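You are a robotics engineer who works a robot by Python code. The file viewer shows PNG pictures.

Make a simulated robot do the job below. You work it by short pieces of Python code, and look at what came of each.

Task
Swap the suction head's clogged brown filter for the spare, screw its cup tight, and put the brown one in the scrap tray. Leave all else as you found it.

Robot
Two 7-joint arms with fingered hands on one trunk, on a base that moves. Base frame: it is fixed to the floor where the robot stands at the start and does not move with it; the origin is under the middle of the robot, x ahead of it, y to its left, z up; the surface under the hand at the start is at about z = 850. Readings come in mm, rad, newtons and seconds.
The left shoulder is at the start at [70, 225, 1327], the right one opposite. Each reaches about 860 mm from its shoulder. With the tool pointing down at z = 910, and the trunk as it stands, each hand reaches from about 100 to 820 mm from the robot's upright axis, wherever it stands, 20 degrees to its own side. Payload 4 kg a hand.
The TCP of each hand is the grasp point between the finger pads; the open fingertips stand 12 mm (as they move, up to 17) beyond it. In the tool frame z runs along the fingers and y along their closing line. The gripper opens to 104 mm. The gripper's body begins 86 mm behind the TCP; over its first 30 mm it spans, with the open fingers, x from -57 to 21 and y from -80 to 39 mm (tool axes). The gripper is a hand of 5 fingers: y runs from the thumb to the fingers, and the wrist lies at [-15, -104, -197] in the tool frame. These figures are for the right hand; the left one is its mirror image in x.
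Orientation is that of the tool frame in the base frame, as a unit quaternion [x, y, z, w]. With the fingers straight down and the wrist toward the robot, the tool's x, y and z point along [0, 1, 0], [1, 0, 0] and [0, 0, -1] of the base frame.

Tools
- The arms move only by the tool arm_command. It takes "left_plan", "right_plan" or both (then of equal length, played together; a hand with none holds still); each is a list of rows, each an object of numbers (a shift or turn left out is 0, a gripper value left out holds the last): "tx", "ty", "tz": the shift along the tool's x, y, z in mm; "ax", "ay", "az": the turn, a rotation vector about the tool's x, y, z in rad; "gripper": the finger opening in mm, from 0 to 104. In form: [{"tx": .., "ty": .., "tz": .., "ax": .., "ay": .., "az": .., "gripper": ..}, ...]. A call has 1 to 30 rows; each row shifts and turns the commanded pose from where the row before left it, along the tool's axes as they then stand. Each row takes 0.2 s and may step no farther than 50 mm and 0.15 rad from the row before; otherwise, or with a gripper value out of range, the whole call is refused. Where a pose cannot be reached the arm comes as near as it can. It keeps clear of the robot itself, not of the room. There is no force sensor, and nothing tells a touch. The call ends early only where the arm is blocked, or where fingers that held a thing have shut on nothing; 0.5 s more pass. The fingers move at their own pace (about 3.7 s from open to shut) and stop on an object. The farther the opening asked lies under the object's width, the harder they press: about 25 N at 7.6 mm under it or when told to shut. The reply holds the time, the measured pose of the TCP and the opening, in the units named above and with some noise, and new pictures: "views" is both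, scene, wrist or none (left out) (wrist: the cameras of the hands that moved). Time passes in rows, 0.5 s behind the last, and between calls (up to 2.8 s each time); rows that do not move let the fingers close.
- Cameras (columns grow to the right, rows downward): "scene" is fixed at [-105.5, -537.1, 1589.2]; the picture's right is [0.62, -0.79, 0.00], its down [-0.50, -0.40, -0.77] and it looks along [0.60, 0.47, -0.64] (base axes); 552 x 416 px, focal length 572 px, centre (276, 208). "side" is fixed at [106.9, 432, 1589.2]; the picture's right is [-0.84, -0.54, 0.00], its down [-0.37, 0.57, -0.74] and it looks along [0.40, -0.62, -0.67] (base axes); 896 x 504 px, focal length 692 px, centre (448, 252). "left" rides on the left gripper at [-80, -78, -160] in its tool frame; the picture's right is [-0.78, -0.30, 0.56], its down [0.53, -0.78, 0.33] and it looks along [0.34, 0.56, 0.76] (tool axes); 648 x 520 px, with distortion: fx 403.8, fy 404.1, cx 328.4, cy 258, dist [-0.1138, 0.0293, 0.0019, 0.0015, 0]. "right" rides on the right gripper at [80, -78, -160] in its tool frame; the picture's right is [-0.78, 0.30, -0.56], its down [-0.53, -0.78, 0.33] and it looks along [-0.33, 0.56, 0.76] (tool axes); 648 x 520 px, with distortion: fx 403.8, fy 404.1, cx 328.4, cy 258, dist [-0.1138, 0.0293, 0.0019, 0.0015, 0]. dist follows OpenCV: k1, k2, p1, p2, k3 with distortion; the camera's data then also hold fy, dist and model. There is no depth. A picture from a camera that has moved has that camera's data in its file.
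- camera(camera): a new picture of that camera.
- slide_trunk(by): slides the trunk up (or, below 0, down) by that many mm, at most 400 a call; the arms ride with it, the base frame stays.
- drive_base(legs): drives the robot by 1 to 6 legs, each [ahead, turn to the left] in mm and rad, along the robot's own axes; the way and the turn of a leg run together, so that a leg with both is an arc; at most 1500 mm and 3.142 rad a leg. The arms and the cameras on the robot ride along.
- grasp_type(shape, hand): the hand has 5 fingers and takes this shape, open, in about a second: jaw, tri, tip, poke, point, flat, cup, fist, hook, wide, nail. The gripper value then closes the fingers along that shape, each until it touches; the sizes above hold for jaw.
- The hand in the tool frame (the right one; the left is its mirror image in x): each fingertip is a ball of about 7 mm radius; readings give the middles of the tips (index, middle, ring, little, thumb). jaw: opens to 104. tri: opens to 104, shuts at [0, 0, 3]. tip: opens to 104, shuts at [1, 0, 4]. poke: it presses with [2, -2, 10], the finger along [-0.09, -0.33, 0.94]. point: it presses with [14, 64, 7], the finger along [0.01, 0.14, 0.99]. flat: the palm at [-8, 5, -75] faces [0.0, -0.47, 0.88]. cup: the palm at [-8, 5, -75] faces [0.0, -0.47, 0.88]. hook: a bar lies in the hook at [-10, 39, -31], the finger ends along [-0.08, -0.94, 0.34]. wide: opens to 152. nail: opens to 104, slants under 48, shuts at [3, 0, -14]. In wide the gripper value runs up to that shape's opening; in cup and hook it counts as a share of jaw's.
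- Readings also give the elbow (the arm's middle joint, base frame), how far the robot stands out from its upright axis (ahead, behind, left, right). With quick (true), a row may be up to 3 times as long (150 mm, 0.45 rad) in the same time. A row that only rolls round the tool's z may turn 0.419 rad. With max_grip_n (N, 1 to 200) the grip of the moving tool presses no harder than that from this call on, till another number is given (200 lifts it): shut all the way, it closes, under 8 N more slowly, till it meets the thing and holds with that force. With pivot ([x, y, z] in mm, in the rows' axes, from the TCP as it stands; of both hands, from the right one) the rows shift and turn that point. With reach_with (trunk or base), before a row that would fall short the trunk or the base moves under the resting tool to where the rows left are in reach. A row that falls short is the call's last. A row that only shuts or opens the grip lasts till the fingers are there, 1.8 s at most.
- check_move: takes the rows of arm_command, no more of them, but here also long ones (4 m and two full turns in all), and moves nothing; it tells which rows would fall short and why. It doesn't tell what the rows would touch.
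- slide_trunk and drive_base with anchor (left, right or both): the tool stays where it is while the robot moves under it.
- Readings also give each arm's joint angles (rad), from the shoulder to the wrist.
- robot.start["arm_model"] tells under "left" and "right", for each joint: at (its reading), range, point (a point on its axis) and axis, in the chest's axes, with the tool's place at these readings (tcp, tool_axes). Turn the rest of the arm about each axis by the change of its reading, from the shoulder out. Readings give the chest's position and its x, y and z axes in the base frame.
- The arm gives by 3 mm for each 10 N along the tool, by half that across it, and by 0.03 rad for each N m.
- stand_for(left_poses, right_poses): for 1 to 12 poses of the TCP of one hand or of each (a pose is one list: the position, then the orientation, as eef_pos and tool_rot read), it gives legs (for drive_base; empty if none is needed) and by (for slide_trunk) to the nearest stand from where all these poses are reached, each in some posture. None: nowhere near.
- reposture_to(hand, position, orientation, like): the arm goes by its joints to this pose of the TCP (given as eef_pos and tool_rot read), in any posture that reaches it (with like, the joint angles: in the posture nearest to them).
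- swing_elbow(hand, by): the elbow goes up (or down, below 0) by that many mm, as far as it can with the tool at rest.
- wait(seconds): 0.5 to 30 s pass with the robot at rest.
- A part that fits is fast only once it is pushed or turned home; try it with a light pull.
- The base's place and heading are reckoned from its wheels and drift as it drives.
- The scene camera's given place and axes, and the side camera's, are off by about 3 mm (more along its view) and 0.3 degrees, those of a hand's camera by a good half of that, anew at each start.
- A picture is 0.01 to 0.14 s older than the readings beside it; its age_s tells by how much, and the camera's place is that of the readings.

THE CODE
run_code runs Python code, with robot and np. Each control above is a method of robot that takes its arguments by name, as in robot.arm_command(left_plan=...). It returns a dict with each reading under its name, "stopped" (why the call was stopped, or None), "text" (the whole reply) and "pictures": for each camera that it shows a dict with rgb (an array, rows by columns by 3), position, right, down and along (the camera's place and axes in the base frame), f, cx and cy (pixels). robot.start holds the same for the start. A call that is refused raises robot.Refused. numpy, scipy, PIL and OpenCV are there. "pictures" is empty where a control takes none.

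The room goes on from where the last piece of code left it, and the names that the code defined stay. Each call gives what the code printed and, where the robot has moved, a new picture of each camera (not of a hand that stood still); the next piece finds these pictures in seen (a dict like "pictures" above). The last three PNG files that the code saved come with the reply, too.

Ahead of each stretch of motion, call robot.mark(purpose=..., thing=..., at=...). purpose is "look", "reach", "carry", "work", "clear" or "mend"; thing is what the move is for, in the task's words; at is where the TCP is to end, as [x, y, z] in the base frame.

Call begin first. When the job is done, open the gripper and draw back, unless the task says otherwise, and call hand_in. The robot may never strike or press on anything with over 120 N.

Request:
begin()

```text
The code runs in /workdir/runs/start0.
time: 0.0
left_eef_pos: [592.9, -102.0, 1158.4]
left_tool_rot: [0.707, 0.707, 0.0, -0.001]
left_width: 103.8
left_shape: jaw
left_fingertips: [[-5.7, 57.5, 2.9], [11.0, 58.6, 3.4], [27.8, 59.7, 0.0], [43.3, 57.2, -18.3], [-0.2, -58.9, 2.2]]
left_joint angles: [1.168, -0.141, -0.929, 1.363, 0.34, -1.784, 0.969]
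left_elbow: [372.2, 161.4, 1209.9]
right_eef_pos: [320.6, -382.5, 1053.9]
right_tool_rot: [0.708, 0.707, 0.0, 0.0]
right_width: 103.6
right_shape: jaw
right_fingertips: [[6.1, 58.0, 2.5], [-10.9, 59.4, 4.5], [-27.9, 58.5, -0.5], [-41.9, 57.4, -19.0], [-0.4, -59.2, 2.0]]
right_joint angles: [-0.592, 0.668, 0.733, 2.51, 0.911, -1.443, 0.192]
right_elbow: [-58.7, -440.4, 1110.4]
trunk travel left (down, up): [-822.0, 118.0]
robot x, y, heading: [2.5, -4.8, 0.0]
stands out: [669.0, 270.0, 308.0, 517.0]
chest position: [1.1, -0.7, 1328.0]
chest axes: [[1.0, 0.0, -0.0001], [0.0, 1.0, 0.0002], [0.0001, -0.0002, 1.0]]
at 0 s; pictures: scene, right, left, side
```

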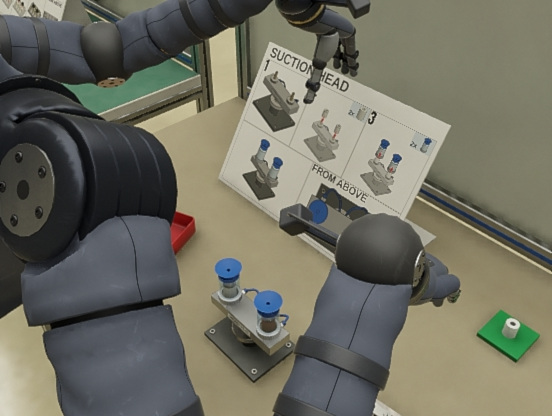

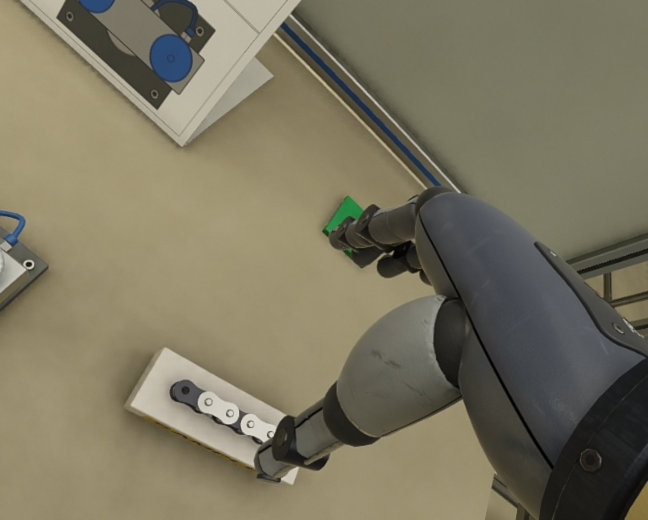

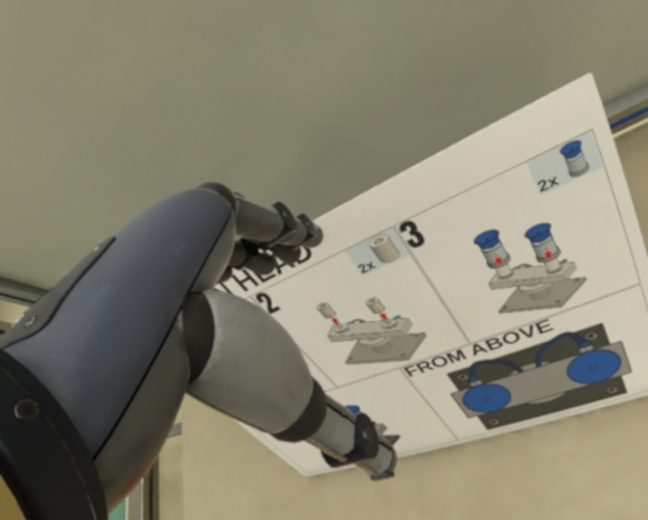

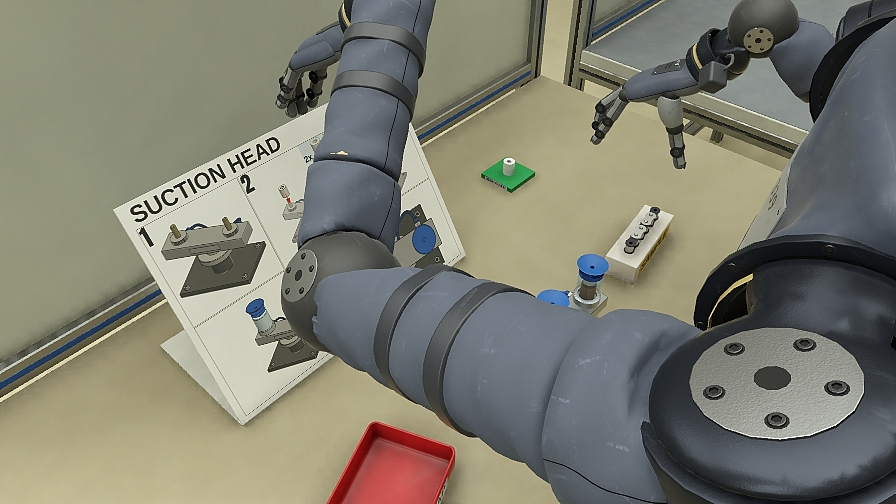

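```python
from PIL import Image
import json
P=robot.start['pictures']
print(robot.start.keys())
for k,v in P.items():
    print(k,{a:(b if a!='rgb' else b.shape) for a,b in v.items()})
print(robot.start['arm_model'])
def crop(pic,box,s,name):
    im=Image.fromarray(pic['rgb']).crop(box)
    im=im.resize((im.width*s,im.height*s),Image.BICUBIC); im.save(name)
crop(P['scene'],(190,240,320,390),7,'a.png')
crop(P['side'],(520,190,690,330),6,'b.png')
crop(P['scene'],(210,30,460,260),4,'c.png')
```

```text
dict_keys(['stopped', 'text', 'time', 'left_eef_pos', 'left_tool_rot', 'left_width', 'left_shape', 'left_fingertips', 'left_joint angles', 'left_elbow', 'right_eef_pos', 'right_tool_rot', 'right_width', 'right_shape', 'right_fingertips', 'right_joint angles', 'right_elbow', 'trunk travel left (down, up)', 'robot x, y, heading', 'stands out', 'chest position', 'chest axes', 'pictures', 'arm_model'])
scene {'position': array([-105.5, -537.1, 1589.2]), 'right': array([ 0.6188, -0.7855,  0.    ]), 'down': array([-0.5038, -0.3969, -0.7672]), 'along': array([ 0.6027,  0.4748, -0.6414]), 'f': 571.5, 'cx': 276.0, 'cy': 208.0, 'age_s': 0.079, 'rgb': (416, 552, 3)}
right {'position': array([ 242.5, -302.6, 1214. ]), 'right': array([ 0.2966, -0.7774,  0.5547]), 'down': array([-0.7776, -0.5339, -0.3324]), 'along': array([ 0.5546, -0.3328, -0.7627]), 'f': 403.8, 'cx': 328.4, 'cy': 258.0, 'fy': 404.1, 'dist': array([-0.1138,  0.0293,  0.0019,  0.0015,  0.    ]), 'model': 'radial', 'age_s': 0.089, 'rgb': (520, 648, 3)}
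left {'position': array([ 514.9, -182.8, 1318.8]), 'right': array([-0.2964, -0.7758, -0.5571]), 'down': array([-0.7773,  0.5349, -0.3314]), 'along': array([ 0.5551,  0.3348, -0.7614]), 'f': 403.8, 'cx': 328.4, 'cy': 258.0, 'fy': 404.1, 'dist': array([-0.1138,  0.0293,  0.0019,  0.0015,  0.    ]), 'model': 'radial', 'age_s': 0.093, 'rgb': (520, 648, 3)}
side {'position': array([ 106.9,  432. , 1589.2]), 'right': array([-0.8398, -0.5429,  0.    ]), 'down': array([-0.3656,  0.5655, -0.7393]), 'along': array([ 0.4013, -0.6208, -0.6734]), 'f': 692.4, 'cx': 448.0, 'cy': 252.0, 'age_s': 0.083, 'rgb': (504, 896, 3)}
{'left': {'at': [1.16797, -0.14155, -0.92904, 1.36223, 0.34051, -1.78373, 0.96796], 'range': [[-1.15192, 2.96706], [-0.40143, 2.56563], [-2.56563, 2.56563], [0.03491, 2.51327], [-2.86234, 2.86234], [-2.00713, 2.00713], [-3.00197, 3.00197]], 'point': [[69.8, 155.3, 0.0], [69.8, 225.3, 0.0], [160.0, 211.3, -38.4], [373.0, 162.8, -116.1], [421.7, 83.5, -76.3], [488.3, -86.2, 29.5], [521.4, -86.2, -14.4]], 'axis': [[0.0, -1.0, 0.0002], [0.3918, 0.0002, 0.92], [-0.9108, 0.1412, 0.3879], [-0.3916, -0.5927, -0.7038], [-0.3162, 0.805, -0.502], [-0.6577, -0.5674, -0.4956], [-0.6015, -0.0006, 0.7989]], 'slides': [False, False, False, False, False, False, False], 'tcp': [592.7, -101.1, -167.8], 'tool_axes': [[-0.0008, 1.0, 0.0002], [1.0, 0.0008, -0.0004], [-0.0004, 0.0002, -1.0]]}, 'right': {'at': [-0.59202, 0.66811, 0.73374, 2.50996, 0.91071, -1.44339, 0.19234], 'range': [[-1.15192, 2.96706], [-0.40143, 2.56563], [-2.56563, 2.56563], [0.03491, 2.51327], [-2.86234, 2.86234], [-2.00713, 2.00713], [-3.00197, 3.00197]], 'point': [[69.8, -154.7, 0.1], [69.8, -224.7, 0.1], [26.5, -286.1, -64.4], [-57.8, -439.7, -216.2], [35.5, -436.7, -177.0], [215.5, -396.7, -74.9], [248.6, -396.7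, -118.8]], 'axis': [[0.0, -1.0, 0.0002], [-0.8299, 0.0001, 0.5579], [-0.438, -0.6197, -0.6513], [-0.299, -0.5828, 0.7556], [0.854, 0.1897, 0.4844], [0.1529, -0.9815, 0.1149], [0.6018, 0.0002, -0.7987]], 'slides': [False, False, False, False, False, False, False], 'tcp': [319.9, -381.7, -272.1], 'tool_axes': [[-0.0002, 1.0, 0.0002], [1.0, 0.0002, -0.0001], [-0.0001, 0.0002, -1.0]]}}
at 0 s; pictures: a.png, b.png, c.png
```

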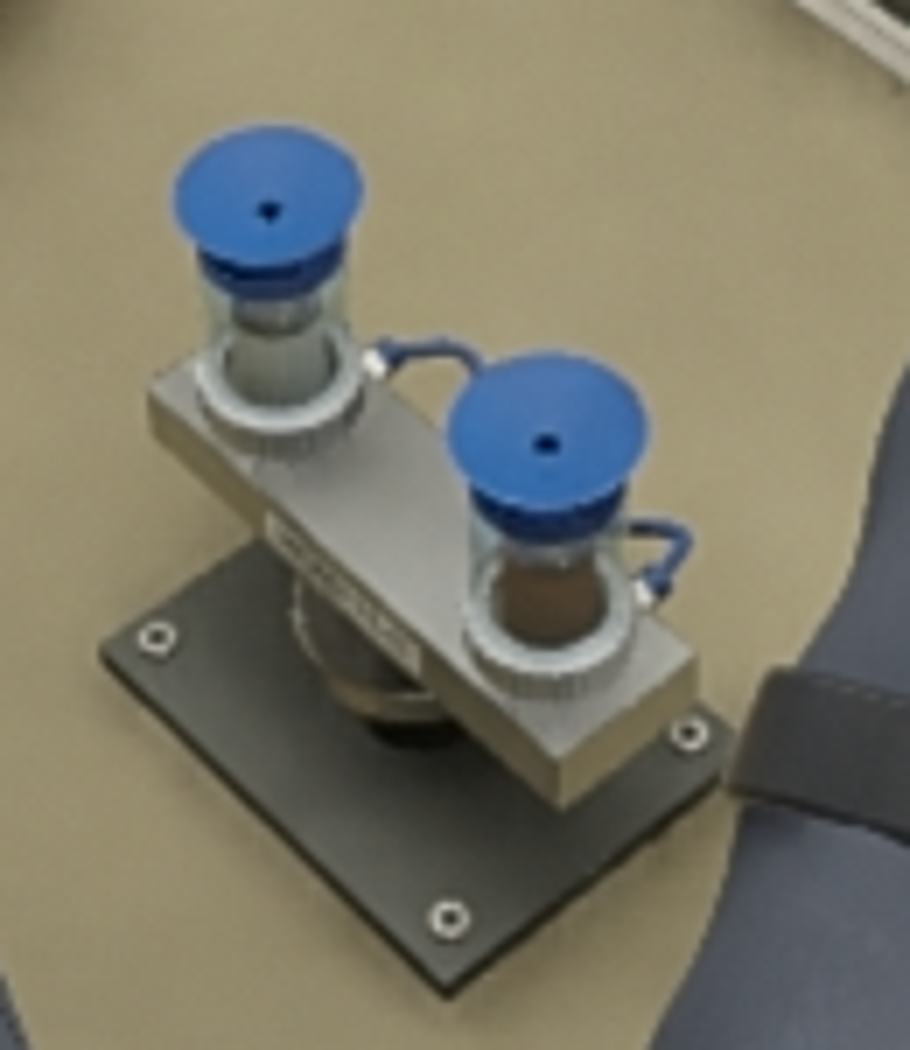

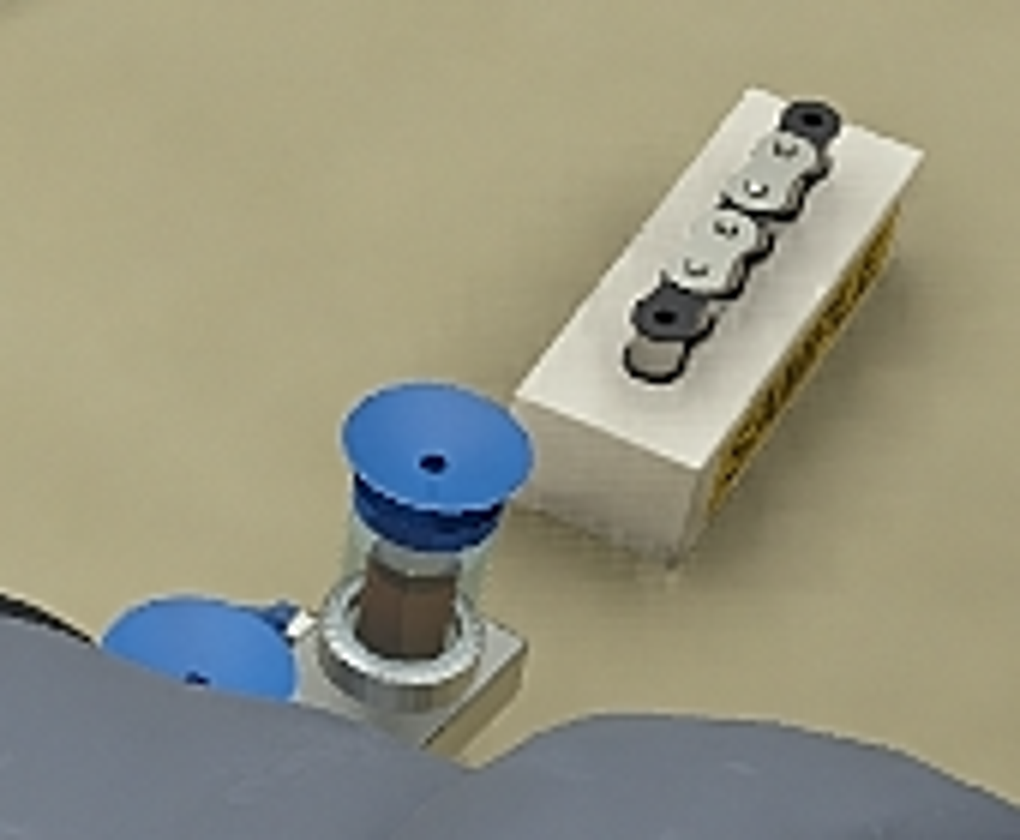

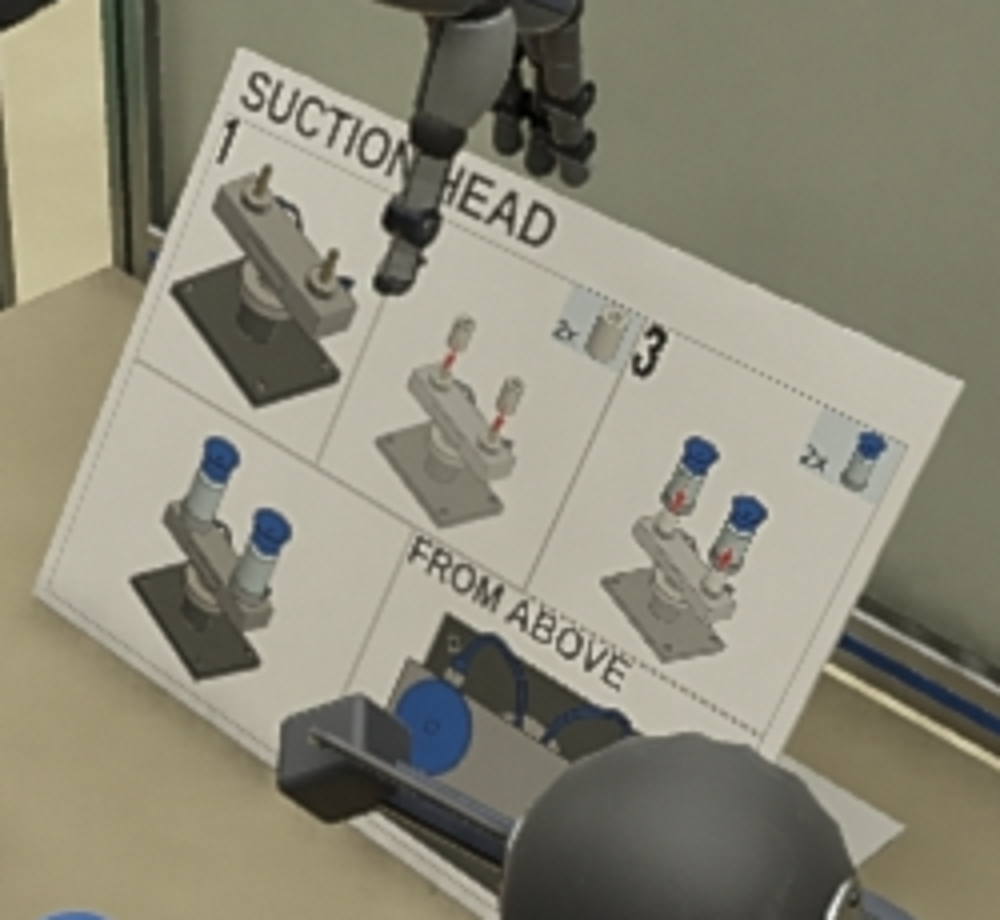

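```python
import cv2
from scipy.spatial.transform import Rotation as Rot
def ray(pic,u,v):
    if 'dist' in pic:
        K=np.array([[pic['f'],0,pic['cx']],[0,pic['fy'],pic['cy']],[0,0,1]])
        x,y=cv2.undistortPoints(np.array([[[u,v]]],float),K,pic['dist'])[0,0]
    else:
        x,y=(u-pic['cx'])/pic['f'],(v-pic['cy'])/pic['f']
    d=pic['right']*x+pic['down']*y+pic['along']
    return np.array(pic['position'],float),d/np.linalg.norm(d)
def onz(pic,u,v,z):
    o,d=ray(pic,u,v); return o+d*(z-o[2])/d[2]
def tri(*obs):
    A=np.zeros((3,3));b=np.zeros(3);rs=[]
    for pic,u,v in obs:
        o,d=ray(pic,u,v);M=np.eye(3)-np.outer(d,d);A+=M;b+=M@o;rs.append((o,M))
    p=np.linalg.solve(A,b)
    return p,[np.linalg.norm(M@(p-o)) for o,M in rs]
def proj(pic,p):
    p=np.atleast_2d(np.array(p,float))-pic['position']
    c=np.stack([p@pic['right'],p@pic['down'],p@pic['along']],1)
    if 'dist' in pic:
        K=np.array([[pic['f'],0,pic['cx']],[0,pic['fy'],pic['cy']],[0,0,1]])
        return cv2.projectPoints(c,np.zeros(3),np.zeros(3),K,pic['dist'])[0][:,0]
    return np.stack([pic['cx']+pic['f']*c[:,0]/c[:,2],pic['cy']+pic['f']*c[:,1]/c[:,2]],1)
np.set_printoptions(precision=1,suppress=True)
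sc,sd=P['scene'],P['side']
print('cup rim ctr',tri((sc,190+548/7,240+431/7),(sd,520+437/6,190+445/6)))
print('cup hole',tri((sc,190+546/7,240+443/7),(sd,520+433/6,190+463/6)))
print('cup2 hole',tri((sc,190+269/7,240+210/7),(sd,520+197/6,190+682/6)))
print('bar corner',tri((sc,190+560/7,240+765/7),(sd,520+527/6,190+645/6)))
print('spare top',tri((sc,512,322),(sd,509,161)))
for n,uv in dict(a=(100,650),b=(447,985),c=(735,735)).items(): print(n,onz(sc,190+uv[0]/7,240+uv[1]/7,856))
crop(P['side'],(120,130,340,390),4,'a.png')
crop(P['side'],(470,145,545,200),12,'b.png')
crop(P['left'],(300,120,648,440),3,'c.png')
```

```text
cup rim ctr (array([ 299.1, -205.6,  984.5]), [np.float64(0.9044166230196453), np.float64(0.9044166230196974)])
cup hole (array([ 299.2, -204.8,  980.1]), [np.float64(0.689029143142456), np.float64(0.6890291431425158)])
cup2 hole (array([ 312.4, -119.5,  980.6]), [np.float64(0.7275923165727665), np.float64(0.7275923165727708)])
bar corner (array([ 276.4, -226.3,  918.2]), [np.float64(0.9688631018709125), np.float64(0.9688631018710598)])
spare top (array([ 564.7, -474.1,  886.5]), [np.float64(0.03941362215555154), np.float64(0.039413622155823426)])
a [270.6 -96.  856. ]
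b [ 252.6 -213.6  856. ]
c [ 340.9 -223.   856. ]
at 0 s; pictures: a.png, b.png, c.png
```

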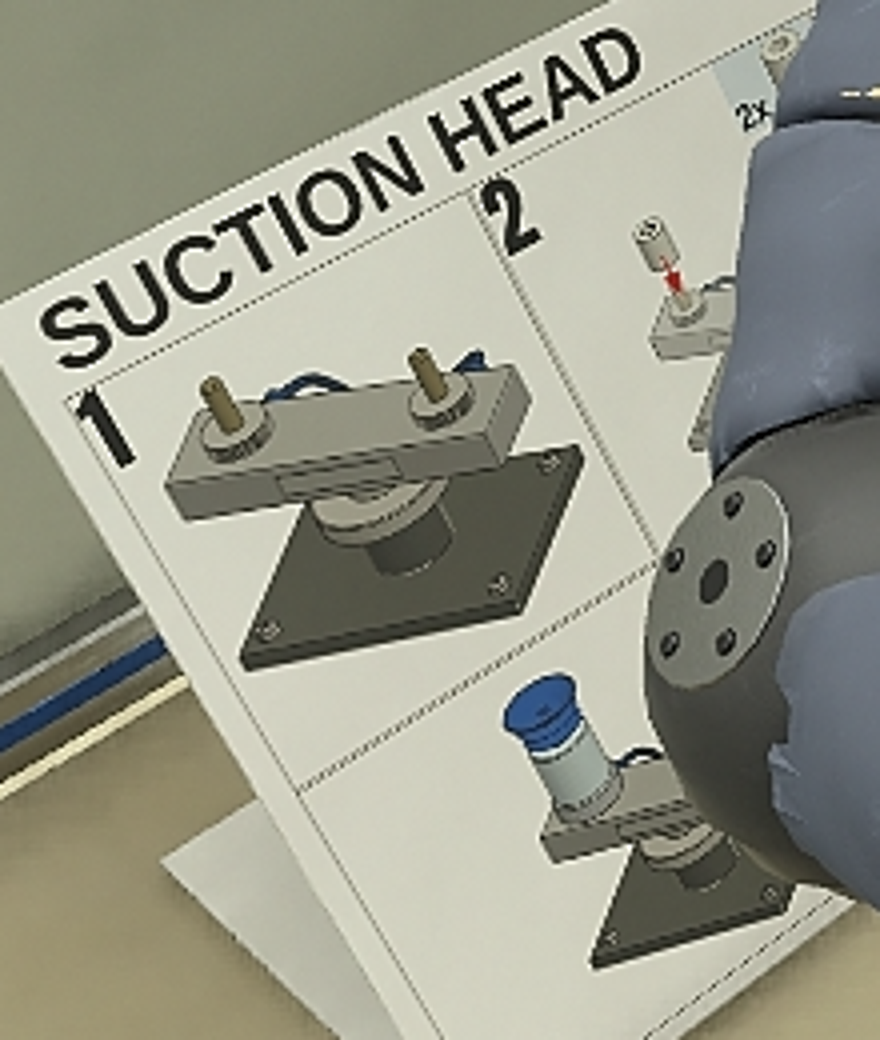

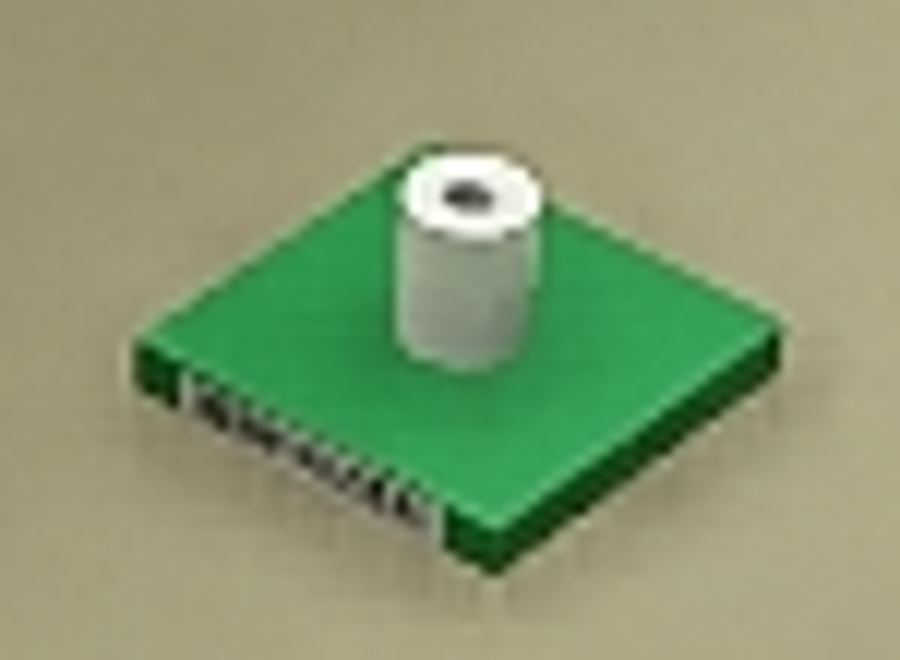

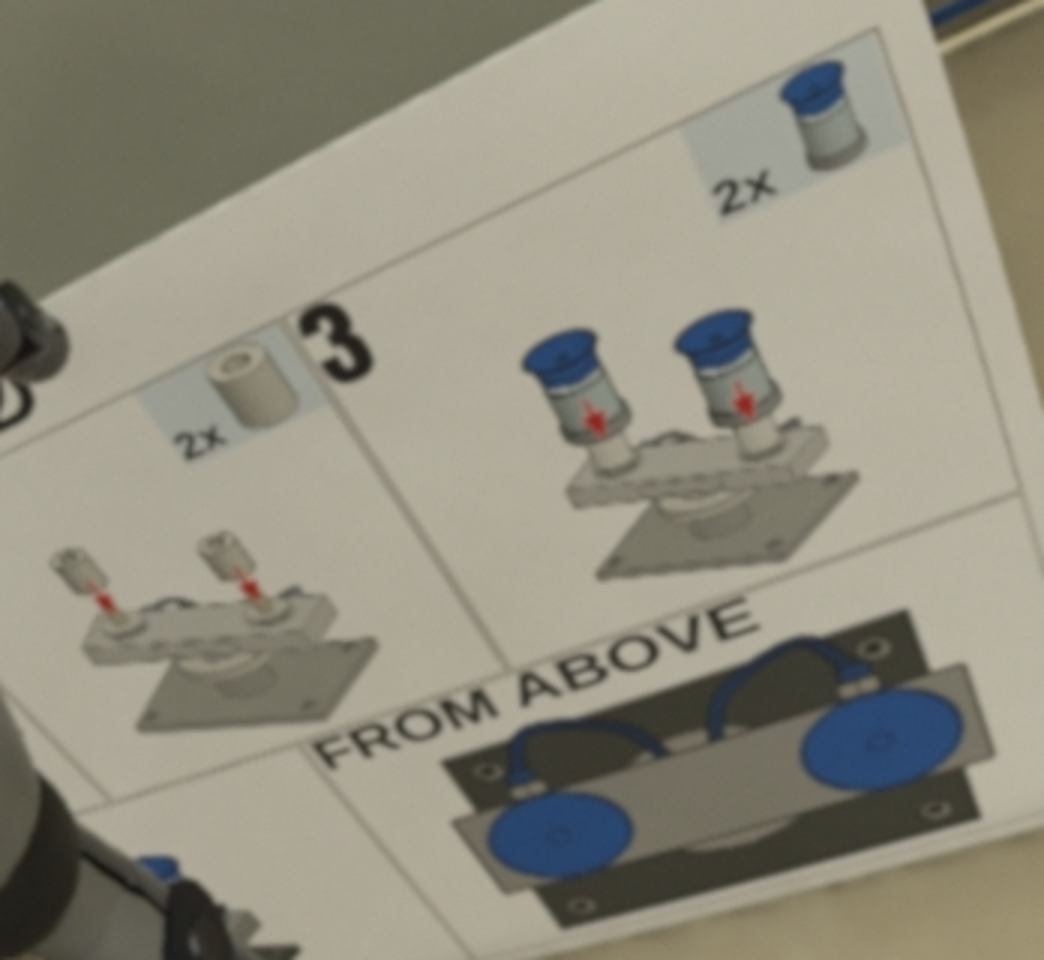

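```python
print('board TL',tri((sc,269.5,42),(sd,114,209)))
print('board BL',tri((sc,218,179),(sd,243,425)))
print('board TR',tri((sc,451,125),(P['left'],590,73)))
print('board BR',tri((sd,466,257),(P['right'],182,147)))
print('pad corners',tri((sd,470+497/12,145+530/12),(sc,476.5,333)))
for uv in [(372,422),(456,447),(330,500),(440,500)]: print('tray',onz(sd,*uv,880))
for uv in [(194,218),(178,212),(173,246)]: print('tray sc',onz(sc,*uv,880))
print(tri((sd,456,447),(sc,194,218)),tri((sd,372,422),(sc,194,218)))
print('box',tri((sd,520+515/6,190+398/6),(P['right'],165,347)),tri((sd,520+700/6,190+468/6),(P['right'],124,406)))
AM=robot.start['arm_model']
def fk(h,q,chest=np.array([1.1,-0.7,1328.0])):
    m=AM[h];T=np.eye(4);pts=[]
    for i in range(7):
        a=np.array(m['axis'][i]);a/=np.linalg.norm(a);p=np.array(m['point'][i])
        pts.append(T[:3,:3]@p+T[:3,3]+chest)
        R=Rot.from_rotvec(a*(q[i]-m['at'][i])).as_matrix();M=np.eye(4);M[:3,:3]=R;M[:3,3]=p-R@p;T=T@M
    return T[:3,:3]@np.array(m['tcp'])+T[:3,3]+chest,T[:3,:3]@np.array(m['tool_axes']).T,np.array(pts)
R0=np.array([[0,1,0],[1,0,0],[0,0,-1.]]).T
def Ry(deg): return Rot.from_euler('z',deg,degrees=True).as_matrix()@R0
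def rel(p0,Ra,p1,Rb):
    t=Ra.T@(np.array(p1)-p0);r=Rot.from_matrix(Ra.T@Rb).as_rotvec()
    return dict(tx=float(t[0]),ty=float(t[1]),tz=float(t[2]),ax=float(r[0]),ay=float(r[1]),az=float(r[2]))
S=robot.start
for h in ['left','right']:
    p0=np.array(S[h+'_eef_pos']);Ra=Rot.from_quat(S[h+'_tool_rot']).as_matrix()
    y0=-80 if h=='left' else 20
    for sg in (1,-1):
        rows=[rel(p0,Ra,[299,-205,950],Ry(y0))]+[dict(az=-sg*np.radians(10))]*16
        r=robot.check_move(**{h+'_plan':rows});print(h,y0,sg,r['text'])
```

```text
board TL (array([ 728.8,  136.4, 1118.6]), [np.float64(0.018568291524780546), np.float64(0.018568291524915088)])
board BL (array([581.9, 160.7, 858. ]), [np.float64(0.8273637984353687), np.float64(0.8273637984353611)])
board TR (array([ 664. , -277.7, 1118.1]), [np.float64(0.17413736777158662), np.float64(0.17413736777162123)])
board BR (array([ 519.3, -257.6,  847.8]), [np.float64(0.6831995259936183), np.float64(0.6831995259936056)])
pad corners (array([ 536. , -435.8,  859.4]), [np.float64(1.1523887655968739), np.float64(1.152388765597155)])
tray [441.8  81.6 880. ]
tray [339.1  55.7 880. ]
tray [419.5 185.8 880. ]
tray [318.6 120.6 880. ]
tray sc [441.5  91.7 880. ]
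tray sc [435.2 128.2 880. ]
tray sc [363.3  67.2 880. ]
(array([366.7,  55.3, 916.2]), [np.float64(39.35621856398519), np.float64(39.356218563985124)]) (array([437.3,  85.6, 887.1]), [np.float64(1.0380223125557484), np.float64(1.0380223125557615)])
box (array([ 323.5, -343.4,  879.6]), [np.float64(0.6698085968629596), np.float64(0.6698085968628715)]) (array([ 272. , -336.9,  886.8]), [np.float64(1.7525282740279162), np.float64(1.752528274027906)])
left -80 1 left hand would fall short: row 9, 10, 11, 12, 13, 14, 15, 16, 17 (row 9: the arm would meet the robot's body; short by 0.0 mm and 0.175 rad; no clear posture reaches the last pose from here; with reach_with the robot looks for a place from which the rows are in reach)
left fingertips at the last pose, as now bent (base frame): [[315.0, -149.0, 947.0], [299.0, -145.0, 946.0], [282.0, -141.0, 950.0], [267.0, -141.0, 969.0], [289.0, -263.0, 948.0]]
left -80 -1 left hand would fall short: row 11, 12, 13, 14, 15, 16, 17 (row 11: the arm would meet the robot's body; short by 0.0 mm and 0.175 rad; no clear posture reaches the last pose from here; it does with the tool turned by [-0.506, 0.14, 0.0] rad about the base axes; with reach_with the robot looks for a place from which the rows are in reach)
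left fingertips at the last pose, as now bent (base frame): [[275.0, -152.0, 947.0], [260.0, -159.0, 946.0], [245.0, -167.0, 950.0], [233.0, -177.0, 969.0], [329.0, -256.0, 948.0]]
right 20 1 right hand would fall short: row 1, 2, 3 (row 1: joint 4 at its end (1 is at the shoulder); short by 202.0 mm and 0.332 rad; another posture of the arm reaches the last pose; with reach_with the robot looks for a place from which the rows are in reach)
right fingertips at the last pose, as now bent (base frame): [[240.0, -210.0, 948.0], [239.0, -193.0, 947.0], [239.0, -176.0, 951.0], [241.0, -161.0, 970.0], [357.0, -204.0, 949.0]]
right 20 -1 right hand would fall short: row 1, 2, 3, 4, 5, 6, 7, 8, 9, 10, 11, 12, 13, 14, 15, 16, 17 (row 1: joint 4 at its end (1 is at the shoulder); short by 202.0 mm and 0.332 rad; another posture of the arm reaches the last pose; with reach_with the robot looks for a place from which the rows are in reach)
right fingertips at the last pose, as now bent (base frame): [[258.0, -246.0, 948.0], [246.0, -234.0, 947.0], [235.0, -221.0, 951.0], [227.0, -208.0, 970.0], [343.0, -166.0, 949.0]]
at 0 s; pictures: scene, side
```

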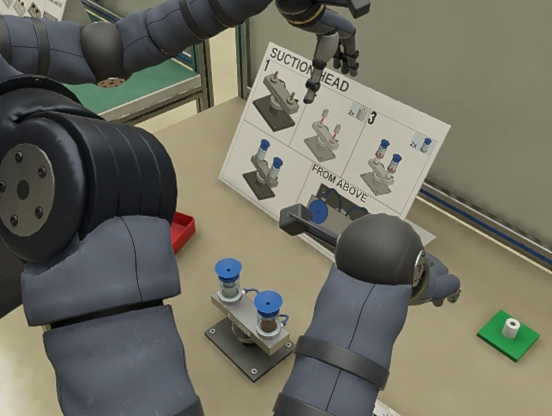

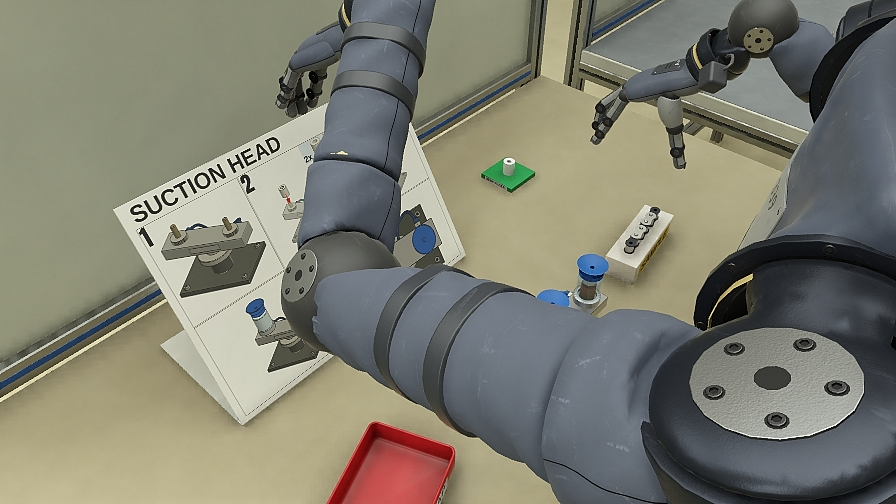

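```python
from PIL import ImageDraw
def avg(cam,n=6):
    ps=[robot.camera(camera=cam)['pictures'][cam] for _ in range(n)]
    p=dict(ps[-1]);p['rgb']=np.mean([q['rgb'].astype(float) for q in ps],0).round().astype(np.uint8)
    for k in ('position','right','down','along'): p[k]=np.mean([q[k] for q in ps],0)
    return p
def circ(c,r,n=72,R=np.eye(3)):
    t=np.linspace(0,2*np.pi,n);return np.array(c)+np.stack([r*np.cos(t),r*np.sin(t),0*t],1)@R.T
def over(pic,box,s,curves,name,dots=True):
    im=Image.fromarray(pic['rgb']).crop(box);im=im.resize((im.width*s,im.height*s),Image.BICUBIC);d=ImageDraw.Draw(im)
    cols=['red','yellow','lime','magenta','cyan','orange','white']
    for i,c in enumerate(curves):
        uv=(proj(pic,c)-np.array(box[:2]))*s
        for u,v in uv: d.ellipse([u-1,v-1,u+1,v+1],fill=cols[i%7])
    im.save(name);return im
def prof(xy): return [circ([*xy,z],r) for r,z in [(20,984.5),(15.5,964),(17.5,929),(17.5,919)]]
c1=onz(sc,190+548/7,240+431/7,984.5);c2=onz(sd,520+437/6,190+445/6,984.5);print(c1,c2)
over(sc,(240,280,300,350),14,prof(c1[:2]),'a.png');over(sd,(562,245,622,315),14,prof(c2[:2]),'b.png')
```

```text
[ 298.  -205.6  984.5] [ 300.  -206.2  984.5]
at 0 s; pictures: a.png, b.png
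```

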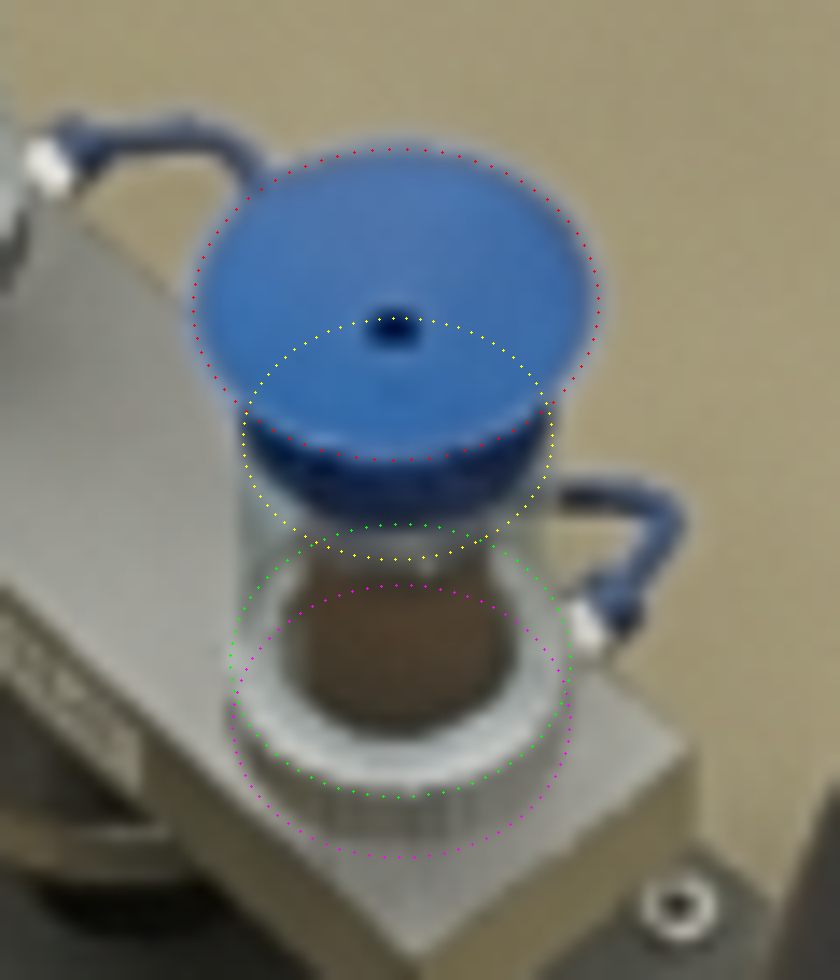

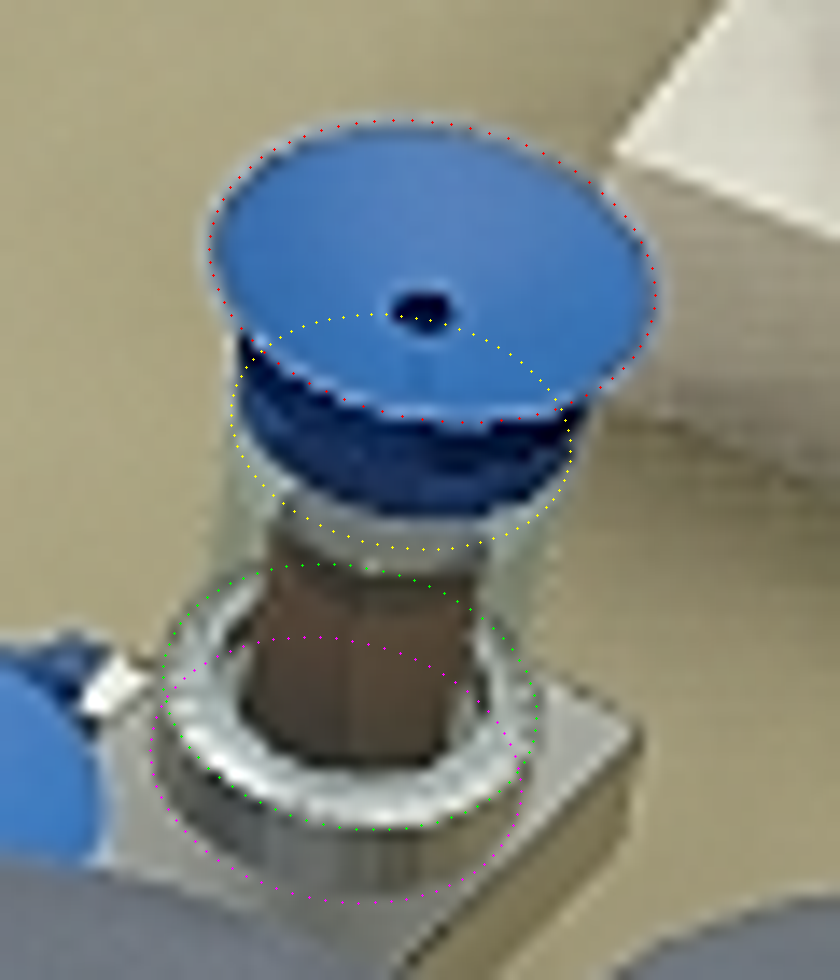

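```python
from scipy.spatial.transform import Slerp
def meas(h,n=8):
    rs=[robot.camera(camera='scene') for _ in range(n)]
    p=np.array([r[h+'_eef_pos'] for r in rs]);q=Rot.from_quat([r[h+'_tool_rot'] for r in rs])
    return p.mean(0),q.mean().as_matrix()
def yaw(R): return np.degrees(np.arctan2(R[1,1],R[0,1]))
def tilt(R): return np.degrees(R[:2,2])
r=robot.camera(camera='scene');print(r['text'])
```

```text
taken
at 0 s; pictures: none, as the robot has not moved
```

```python
np.set_printoptions(precision=4,suppress=True)
for i in range(4):
    r=robot.camera(camera='left');p=r['pictures']['left'];print(r.keys(),p['position'],p['along'],p['right'])
```

```text
dict_keys(['stopped', 'text', 'taken', 'pictures']) [ 514.9 -182.8 1318.8] [ 0.5551  0.3348 -0.7614] [-0.2964 -0.7758 -0.5571]
dict_keys(['stopped', 'text', 'taken', 'pictures']) [ 514.9 -182.8 1318.8] [ 0.5551  0.3348 -0.7614] [-0.2964 -0.7758 -0.5571]
dict_keys(['stopped', 'text', 'taken', 'pictures']) [ 514.9 -182.8 1318.8] [ 0.5551  0.3348 -0.7614] [-0.2964 -0.7758 -0.5571]
dict_keys(['stopped', 'text', 'taken', 'pictures']) [ 514.9 -182.8 1318.8] [ 0.5551  0.3348 -0.7614] [-0.2964 -0.7758 -0.5571]
at 0 s; pictures: none, as the robot has not moved
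```

```python
np.set_printoptions(precision=1,suppress=True)
cmd={'left':[np.array([592.8,-101.6,1158.7]),R0.copy()],'right':[np.array([320.2,-382.1,1054.4]),R0.copy()]}
LOG=[];last={}
def rows_for(h,wps,step=35,ang=0.14):
    # wps: (pos,R,grip or None[,n rows])
    p,R=cmd[h];rows=[];poses=[]
    for w in wps:
        p1=np.array(w[0],float);R1=w[1];g=w[2] if len(w)>2 else None
        rv=Rot.from_matrix(R.T@R1).as_rotvec()
        n=w[3] if len(w)>3 else max(1,int(np.ceil(max(np.linalg.norm(p1-p)/step,np.linalg.norm(rv)/ang))))
        pa,Ra=p,R
        for i in range(1,n+1):
            pb=p+(p1-p)*i/n;Rb=R@Rot.from_rotvec(rv*i/n).as_matrix()
            row=rel(pa,Ra,pb,Rb);row={k:v for k,v in row.items() if abs(v)>1e-7}
            if g is not None: row['gripper']=float(g)
            if not row: row={'tx':0.0}
            rows.append(row);poses.append((pb,Rb));pa,Ra=pb,Rb
        p,R=p1,R1
    return rows,poses
def report(h,r):
    p=np.array(r[h+'_eef_pos']);R=Rot.from_quat(r[h+'_tool_rot']).as_matrix()
    e=np.degrees(Rot.from_matrix(R@cmd[h][1].T).as_rotvec())
    LOG.append((h,r['time'],p-cmd[h][0],e))
    print(h,'t',r['time'],'stop',r['stopped'],'pos',p,'yaw %.1f'%yaw(R),'err',p-cmd[h][0],'rot err',np.round(e,2).tolist(),'w',r[h+'_width'])
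def go(h,wps,step=35,ang=0.14,check=True,**kw):
    global last
    rows,poses=rows_for(h,wps,step,ang);assert len(rows)<=30,len(rows)
    if check:
        c=robot.check_move(**{h+'_plan':rows})
        if 'short' in c['text'].split('\n')[0] and 'would fall short' in c['text']: print(c['text']);raise Exception('short')
    r=robot.arm_command(**{h+'_plan':rows},**kw);last=r
    cmd[h]=list(poses[-1]);report(h,r)
    if r['stopped']: print(r['text'])
    return r
CUP=np.array([299.1,-205.6])
rows,_=rows_for('left',[([*CUP,1025],Ry(-160),66)]);print(len(rows));print(robot.check_move(left_plan=rows)['text'])
robot.mark(purpose='reach',thing='cup of the brown filter',at=[299,-205.6,955])
r=robot.grasp_type(shape='tri',hand='left');print(r['left_fingertips']);report('left',r);report('right',r)
r=go('left',[([330,-195,1055],Ry(-140),66),([*CUP,1022],Ry(-160),66)])
print(r['text'])
```

```text
20
every row is in reach
left fingertips at the last pose, as now bent (base frame): [[242.0, -220.0, 1022.0], [247.0, -236.0, 1021.0], [252.0, -252.0, 1025.0], [260.0, -265.0, 1044.0], [354.0, -185.0, 1023.0]]
[[-8.1, 58.4, 3.0], [9.0, 59.1, 3.9], [25.2, -7.2, -50.0], [35.6, -8.8, -54.2], [-0.2, -58.9, 2.2]]
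left t 0.9 stop None pos [ 592.8 -102.  1158.5] yaw 0.1 err [ 0.  -0.4 -0.2] rot err [0.08, 0.08, 0.08] w 102.0
right t 0.9 stop None pos [ 320.6 -382.5 1053.9] yaw -0.1 err [ 0.4 -0.4 -0.5] rot err [0.0, 0.0, -0.08] w 103.6
left t 5.7 stop None pos [ 299.5 -206.4 1021.1] yaw -160.0 err [ 0.4 -0.8 -0.9] rot err [-0.04, -0.25, -0.05] w 66.1
time: 5.7
left_eef_pos: [299.5, -206.4, 1021.1]
left_tool_rot: [0.819, -0.574, 0.002, -0.001]
left_width: 66.1
left_shape: tri
left_fingertips: [[-7.6, 39.6, 4.0], [8.7, 40.1, 3.2], [24.7, -7.3, -56.0], [36.5, -7.5, -62.6], [-0.1, -41.3, 3.2]]
left_joint angles: [1.208, -0.248, -1.518, 1.278, 1.813, -1.422, -1.321]
left_elbow: [365.9, 127.5, 1216.0]
right_eef_pos: [320.9, -382.7, 1053.7]
right_tool_rot: [0.708, 0.707, 0.0, 0.0]
right_width: 103.6
right_shape: jaw
right_fingertips: [[6.1, 58.0, 2.5], [-10.9, 59.4, 4.5], [-27.9, 58.5, -0.5], [-41.9, 57.4, -19.0], [-0.4, -59.2, 2.0]]
right_joint angles: [-0.592, 0.667, 0.733, 2.508, 0.909, -1.442, 0.19]
right_elbow: [-59.1, -439.9, 1111.6]
left joints allow a turn about the tool's z of: [0.175, -2.443]
trunk travel left (down, up): [-822.0, 118.0]
robot x, y, heading: [2.5, -4.8, 0.0]
stands out: [459.0, 270.0, 308.0, 517.0]
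chest position: [1.2, -0.7, 1328.4]
chest axes: [[1.0, 0.0, -0.0002], [0.0, 1.0, 0.0002], [0.0002, -0.0002, 1.0]]
at 6 s; pictures: scene, left, side
```

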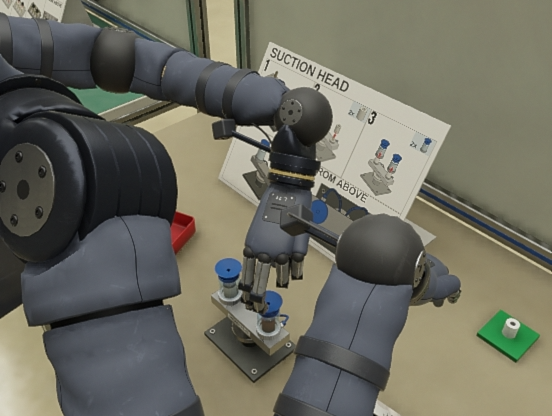

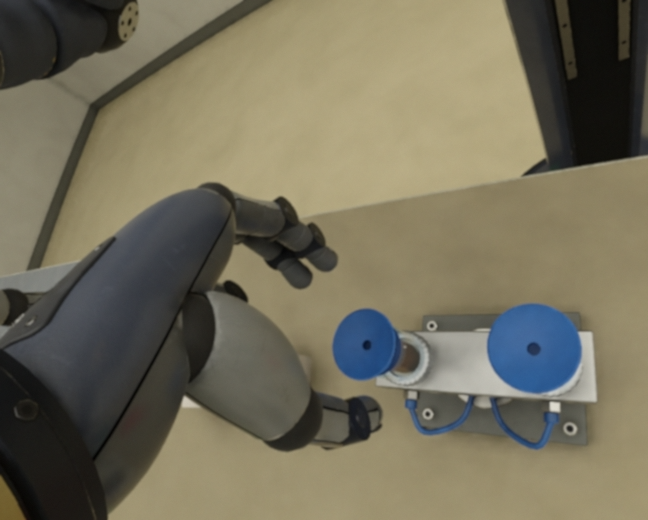

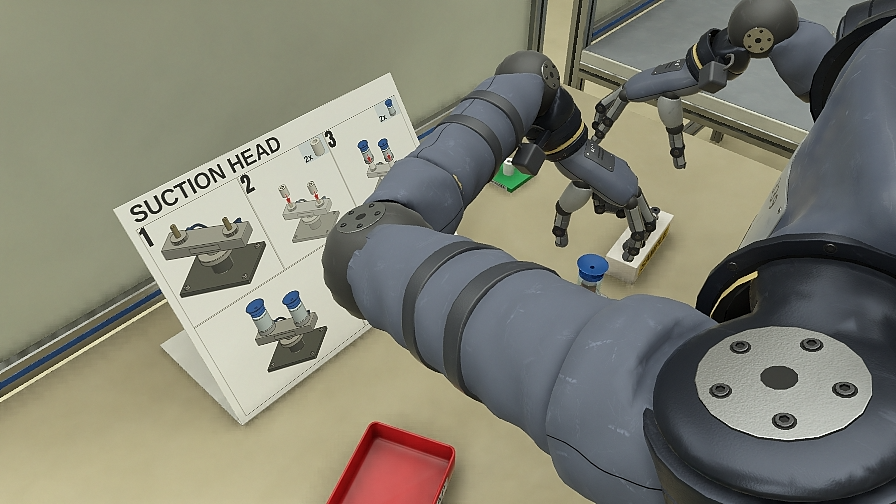

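```python
L1=seen['left'];S1=dict(seen)
def bluefit(pic,box):
    im=pic['rgb'][box[1]:box[3],box[0]:box[2]].astype(float)
    return im
crop(L1,(320,285,600,460),4,'a.png')
def tips(h,r):
    p=np.array(r[h+'_eef_pos']);R=Rot.from_quat(r[h+'_tool_rot']).as_matrix()
    return p+np.array(r[h+'_fingertips'])@R.T
def ball(pic,c,r=7):
    d=c-pic['position'];d/=np.linalg.norm(d);a=np.cross(d,[0.1,0.2,1]);a/=np.linalg.norm(a);b=np.cross(d,a)
    return circ(c,r,24,np.stack([a,b,d],1))
T=tips('left',last)
over(seen['side'],(535,150,675,300),7,[ball(seen['side'],t) for t in T],'b.png')
over(seen['scene'],(205,200,325,350),7,[ball(seen['scene'],t) for t in T],'c.png')
```

```text
at 6 s; pictures: a.png, b.png, c.png
```

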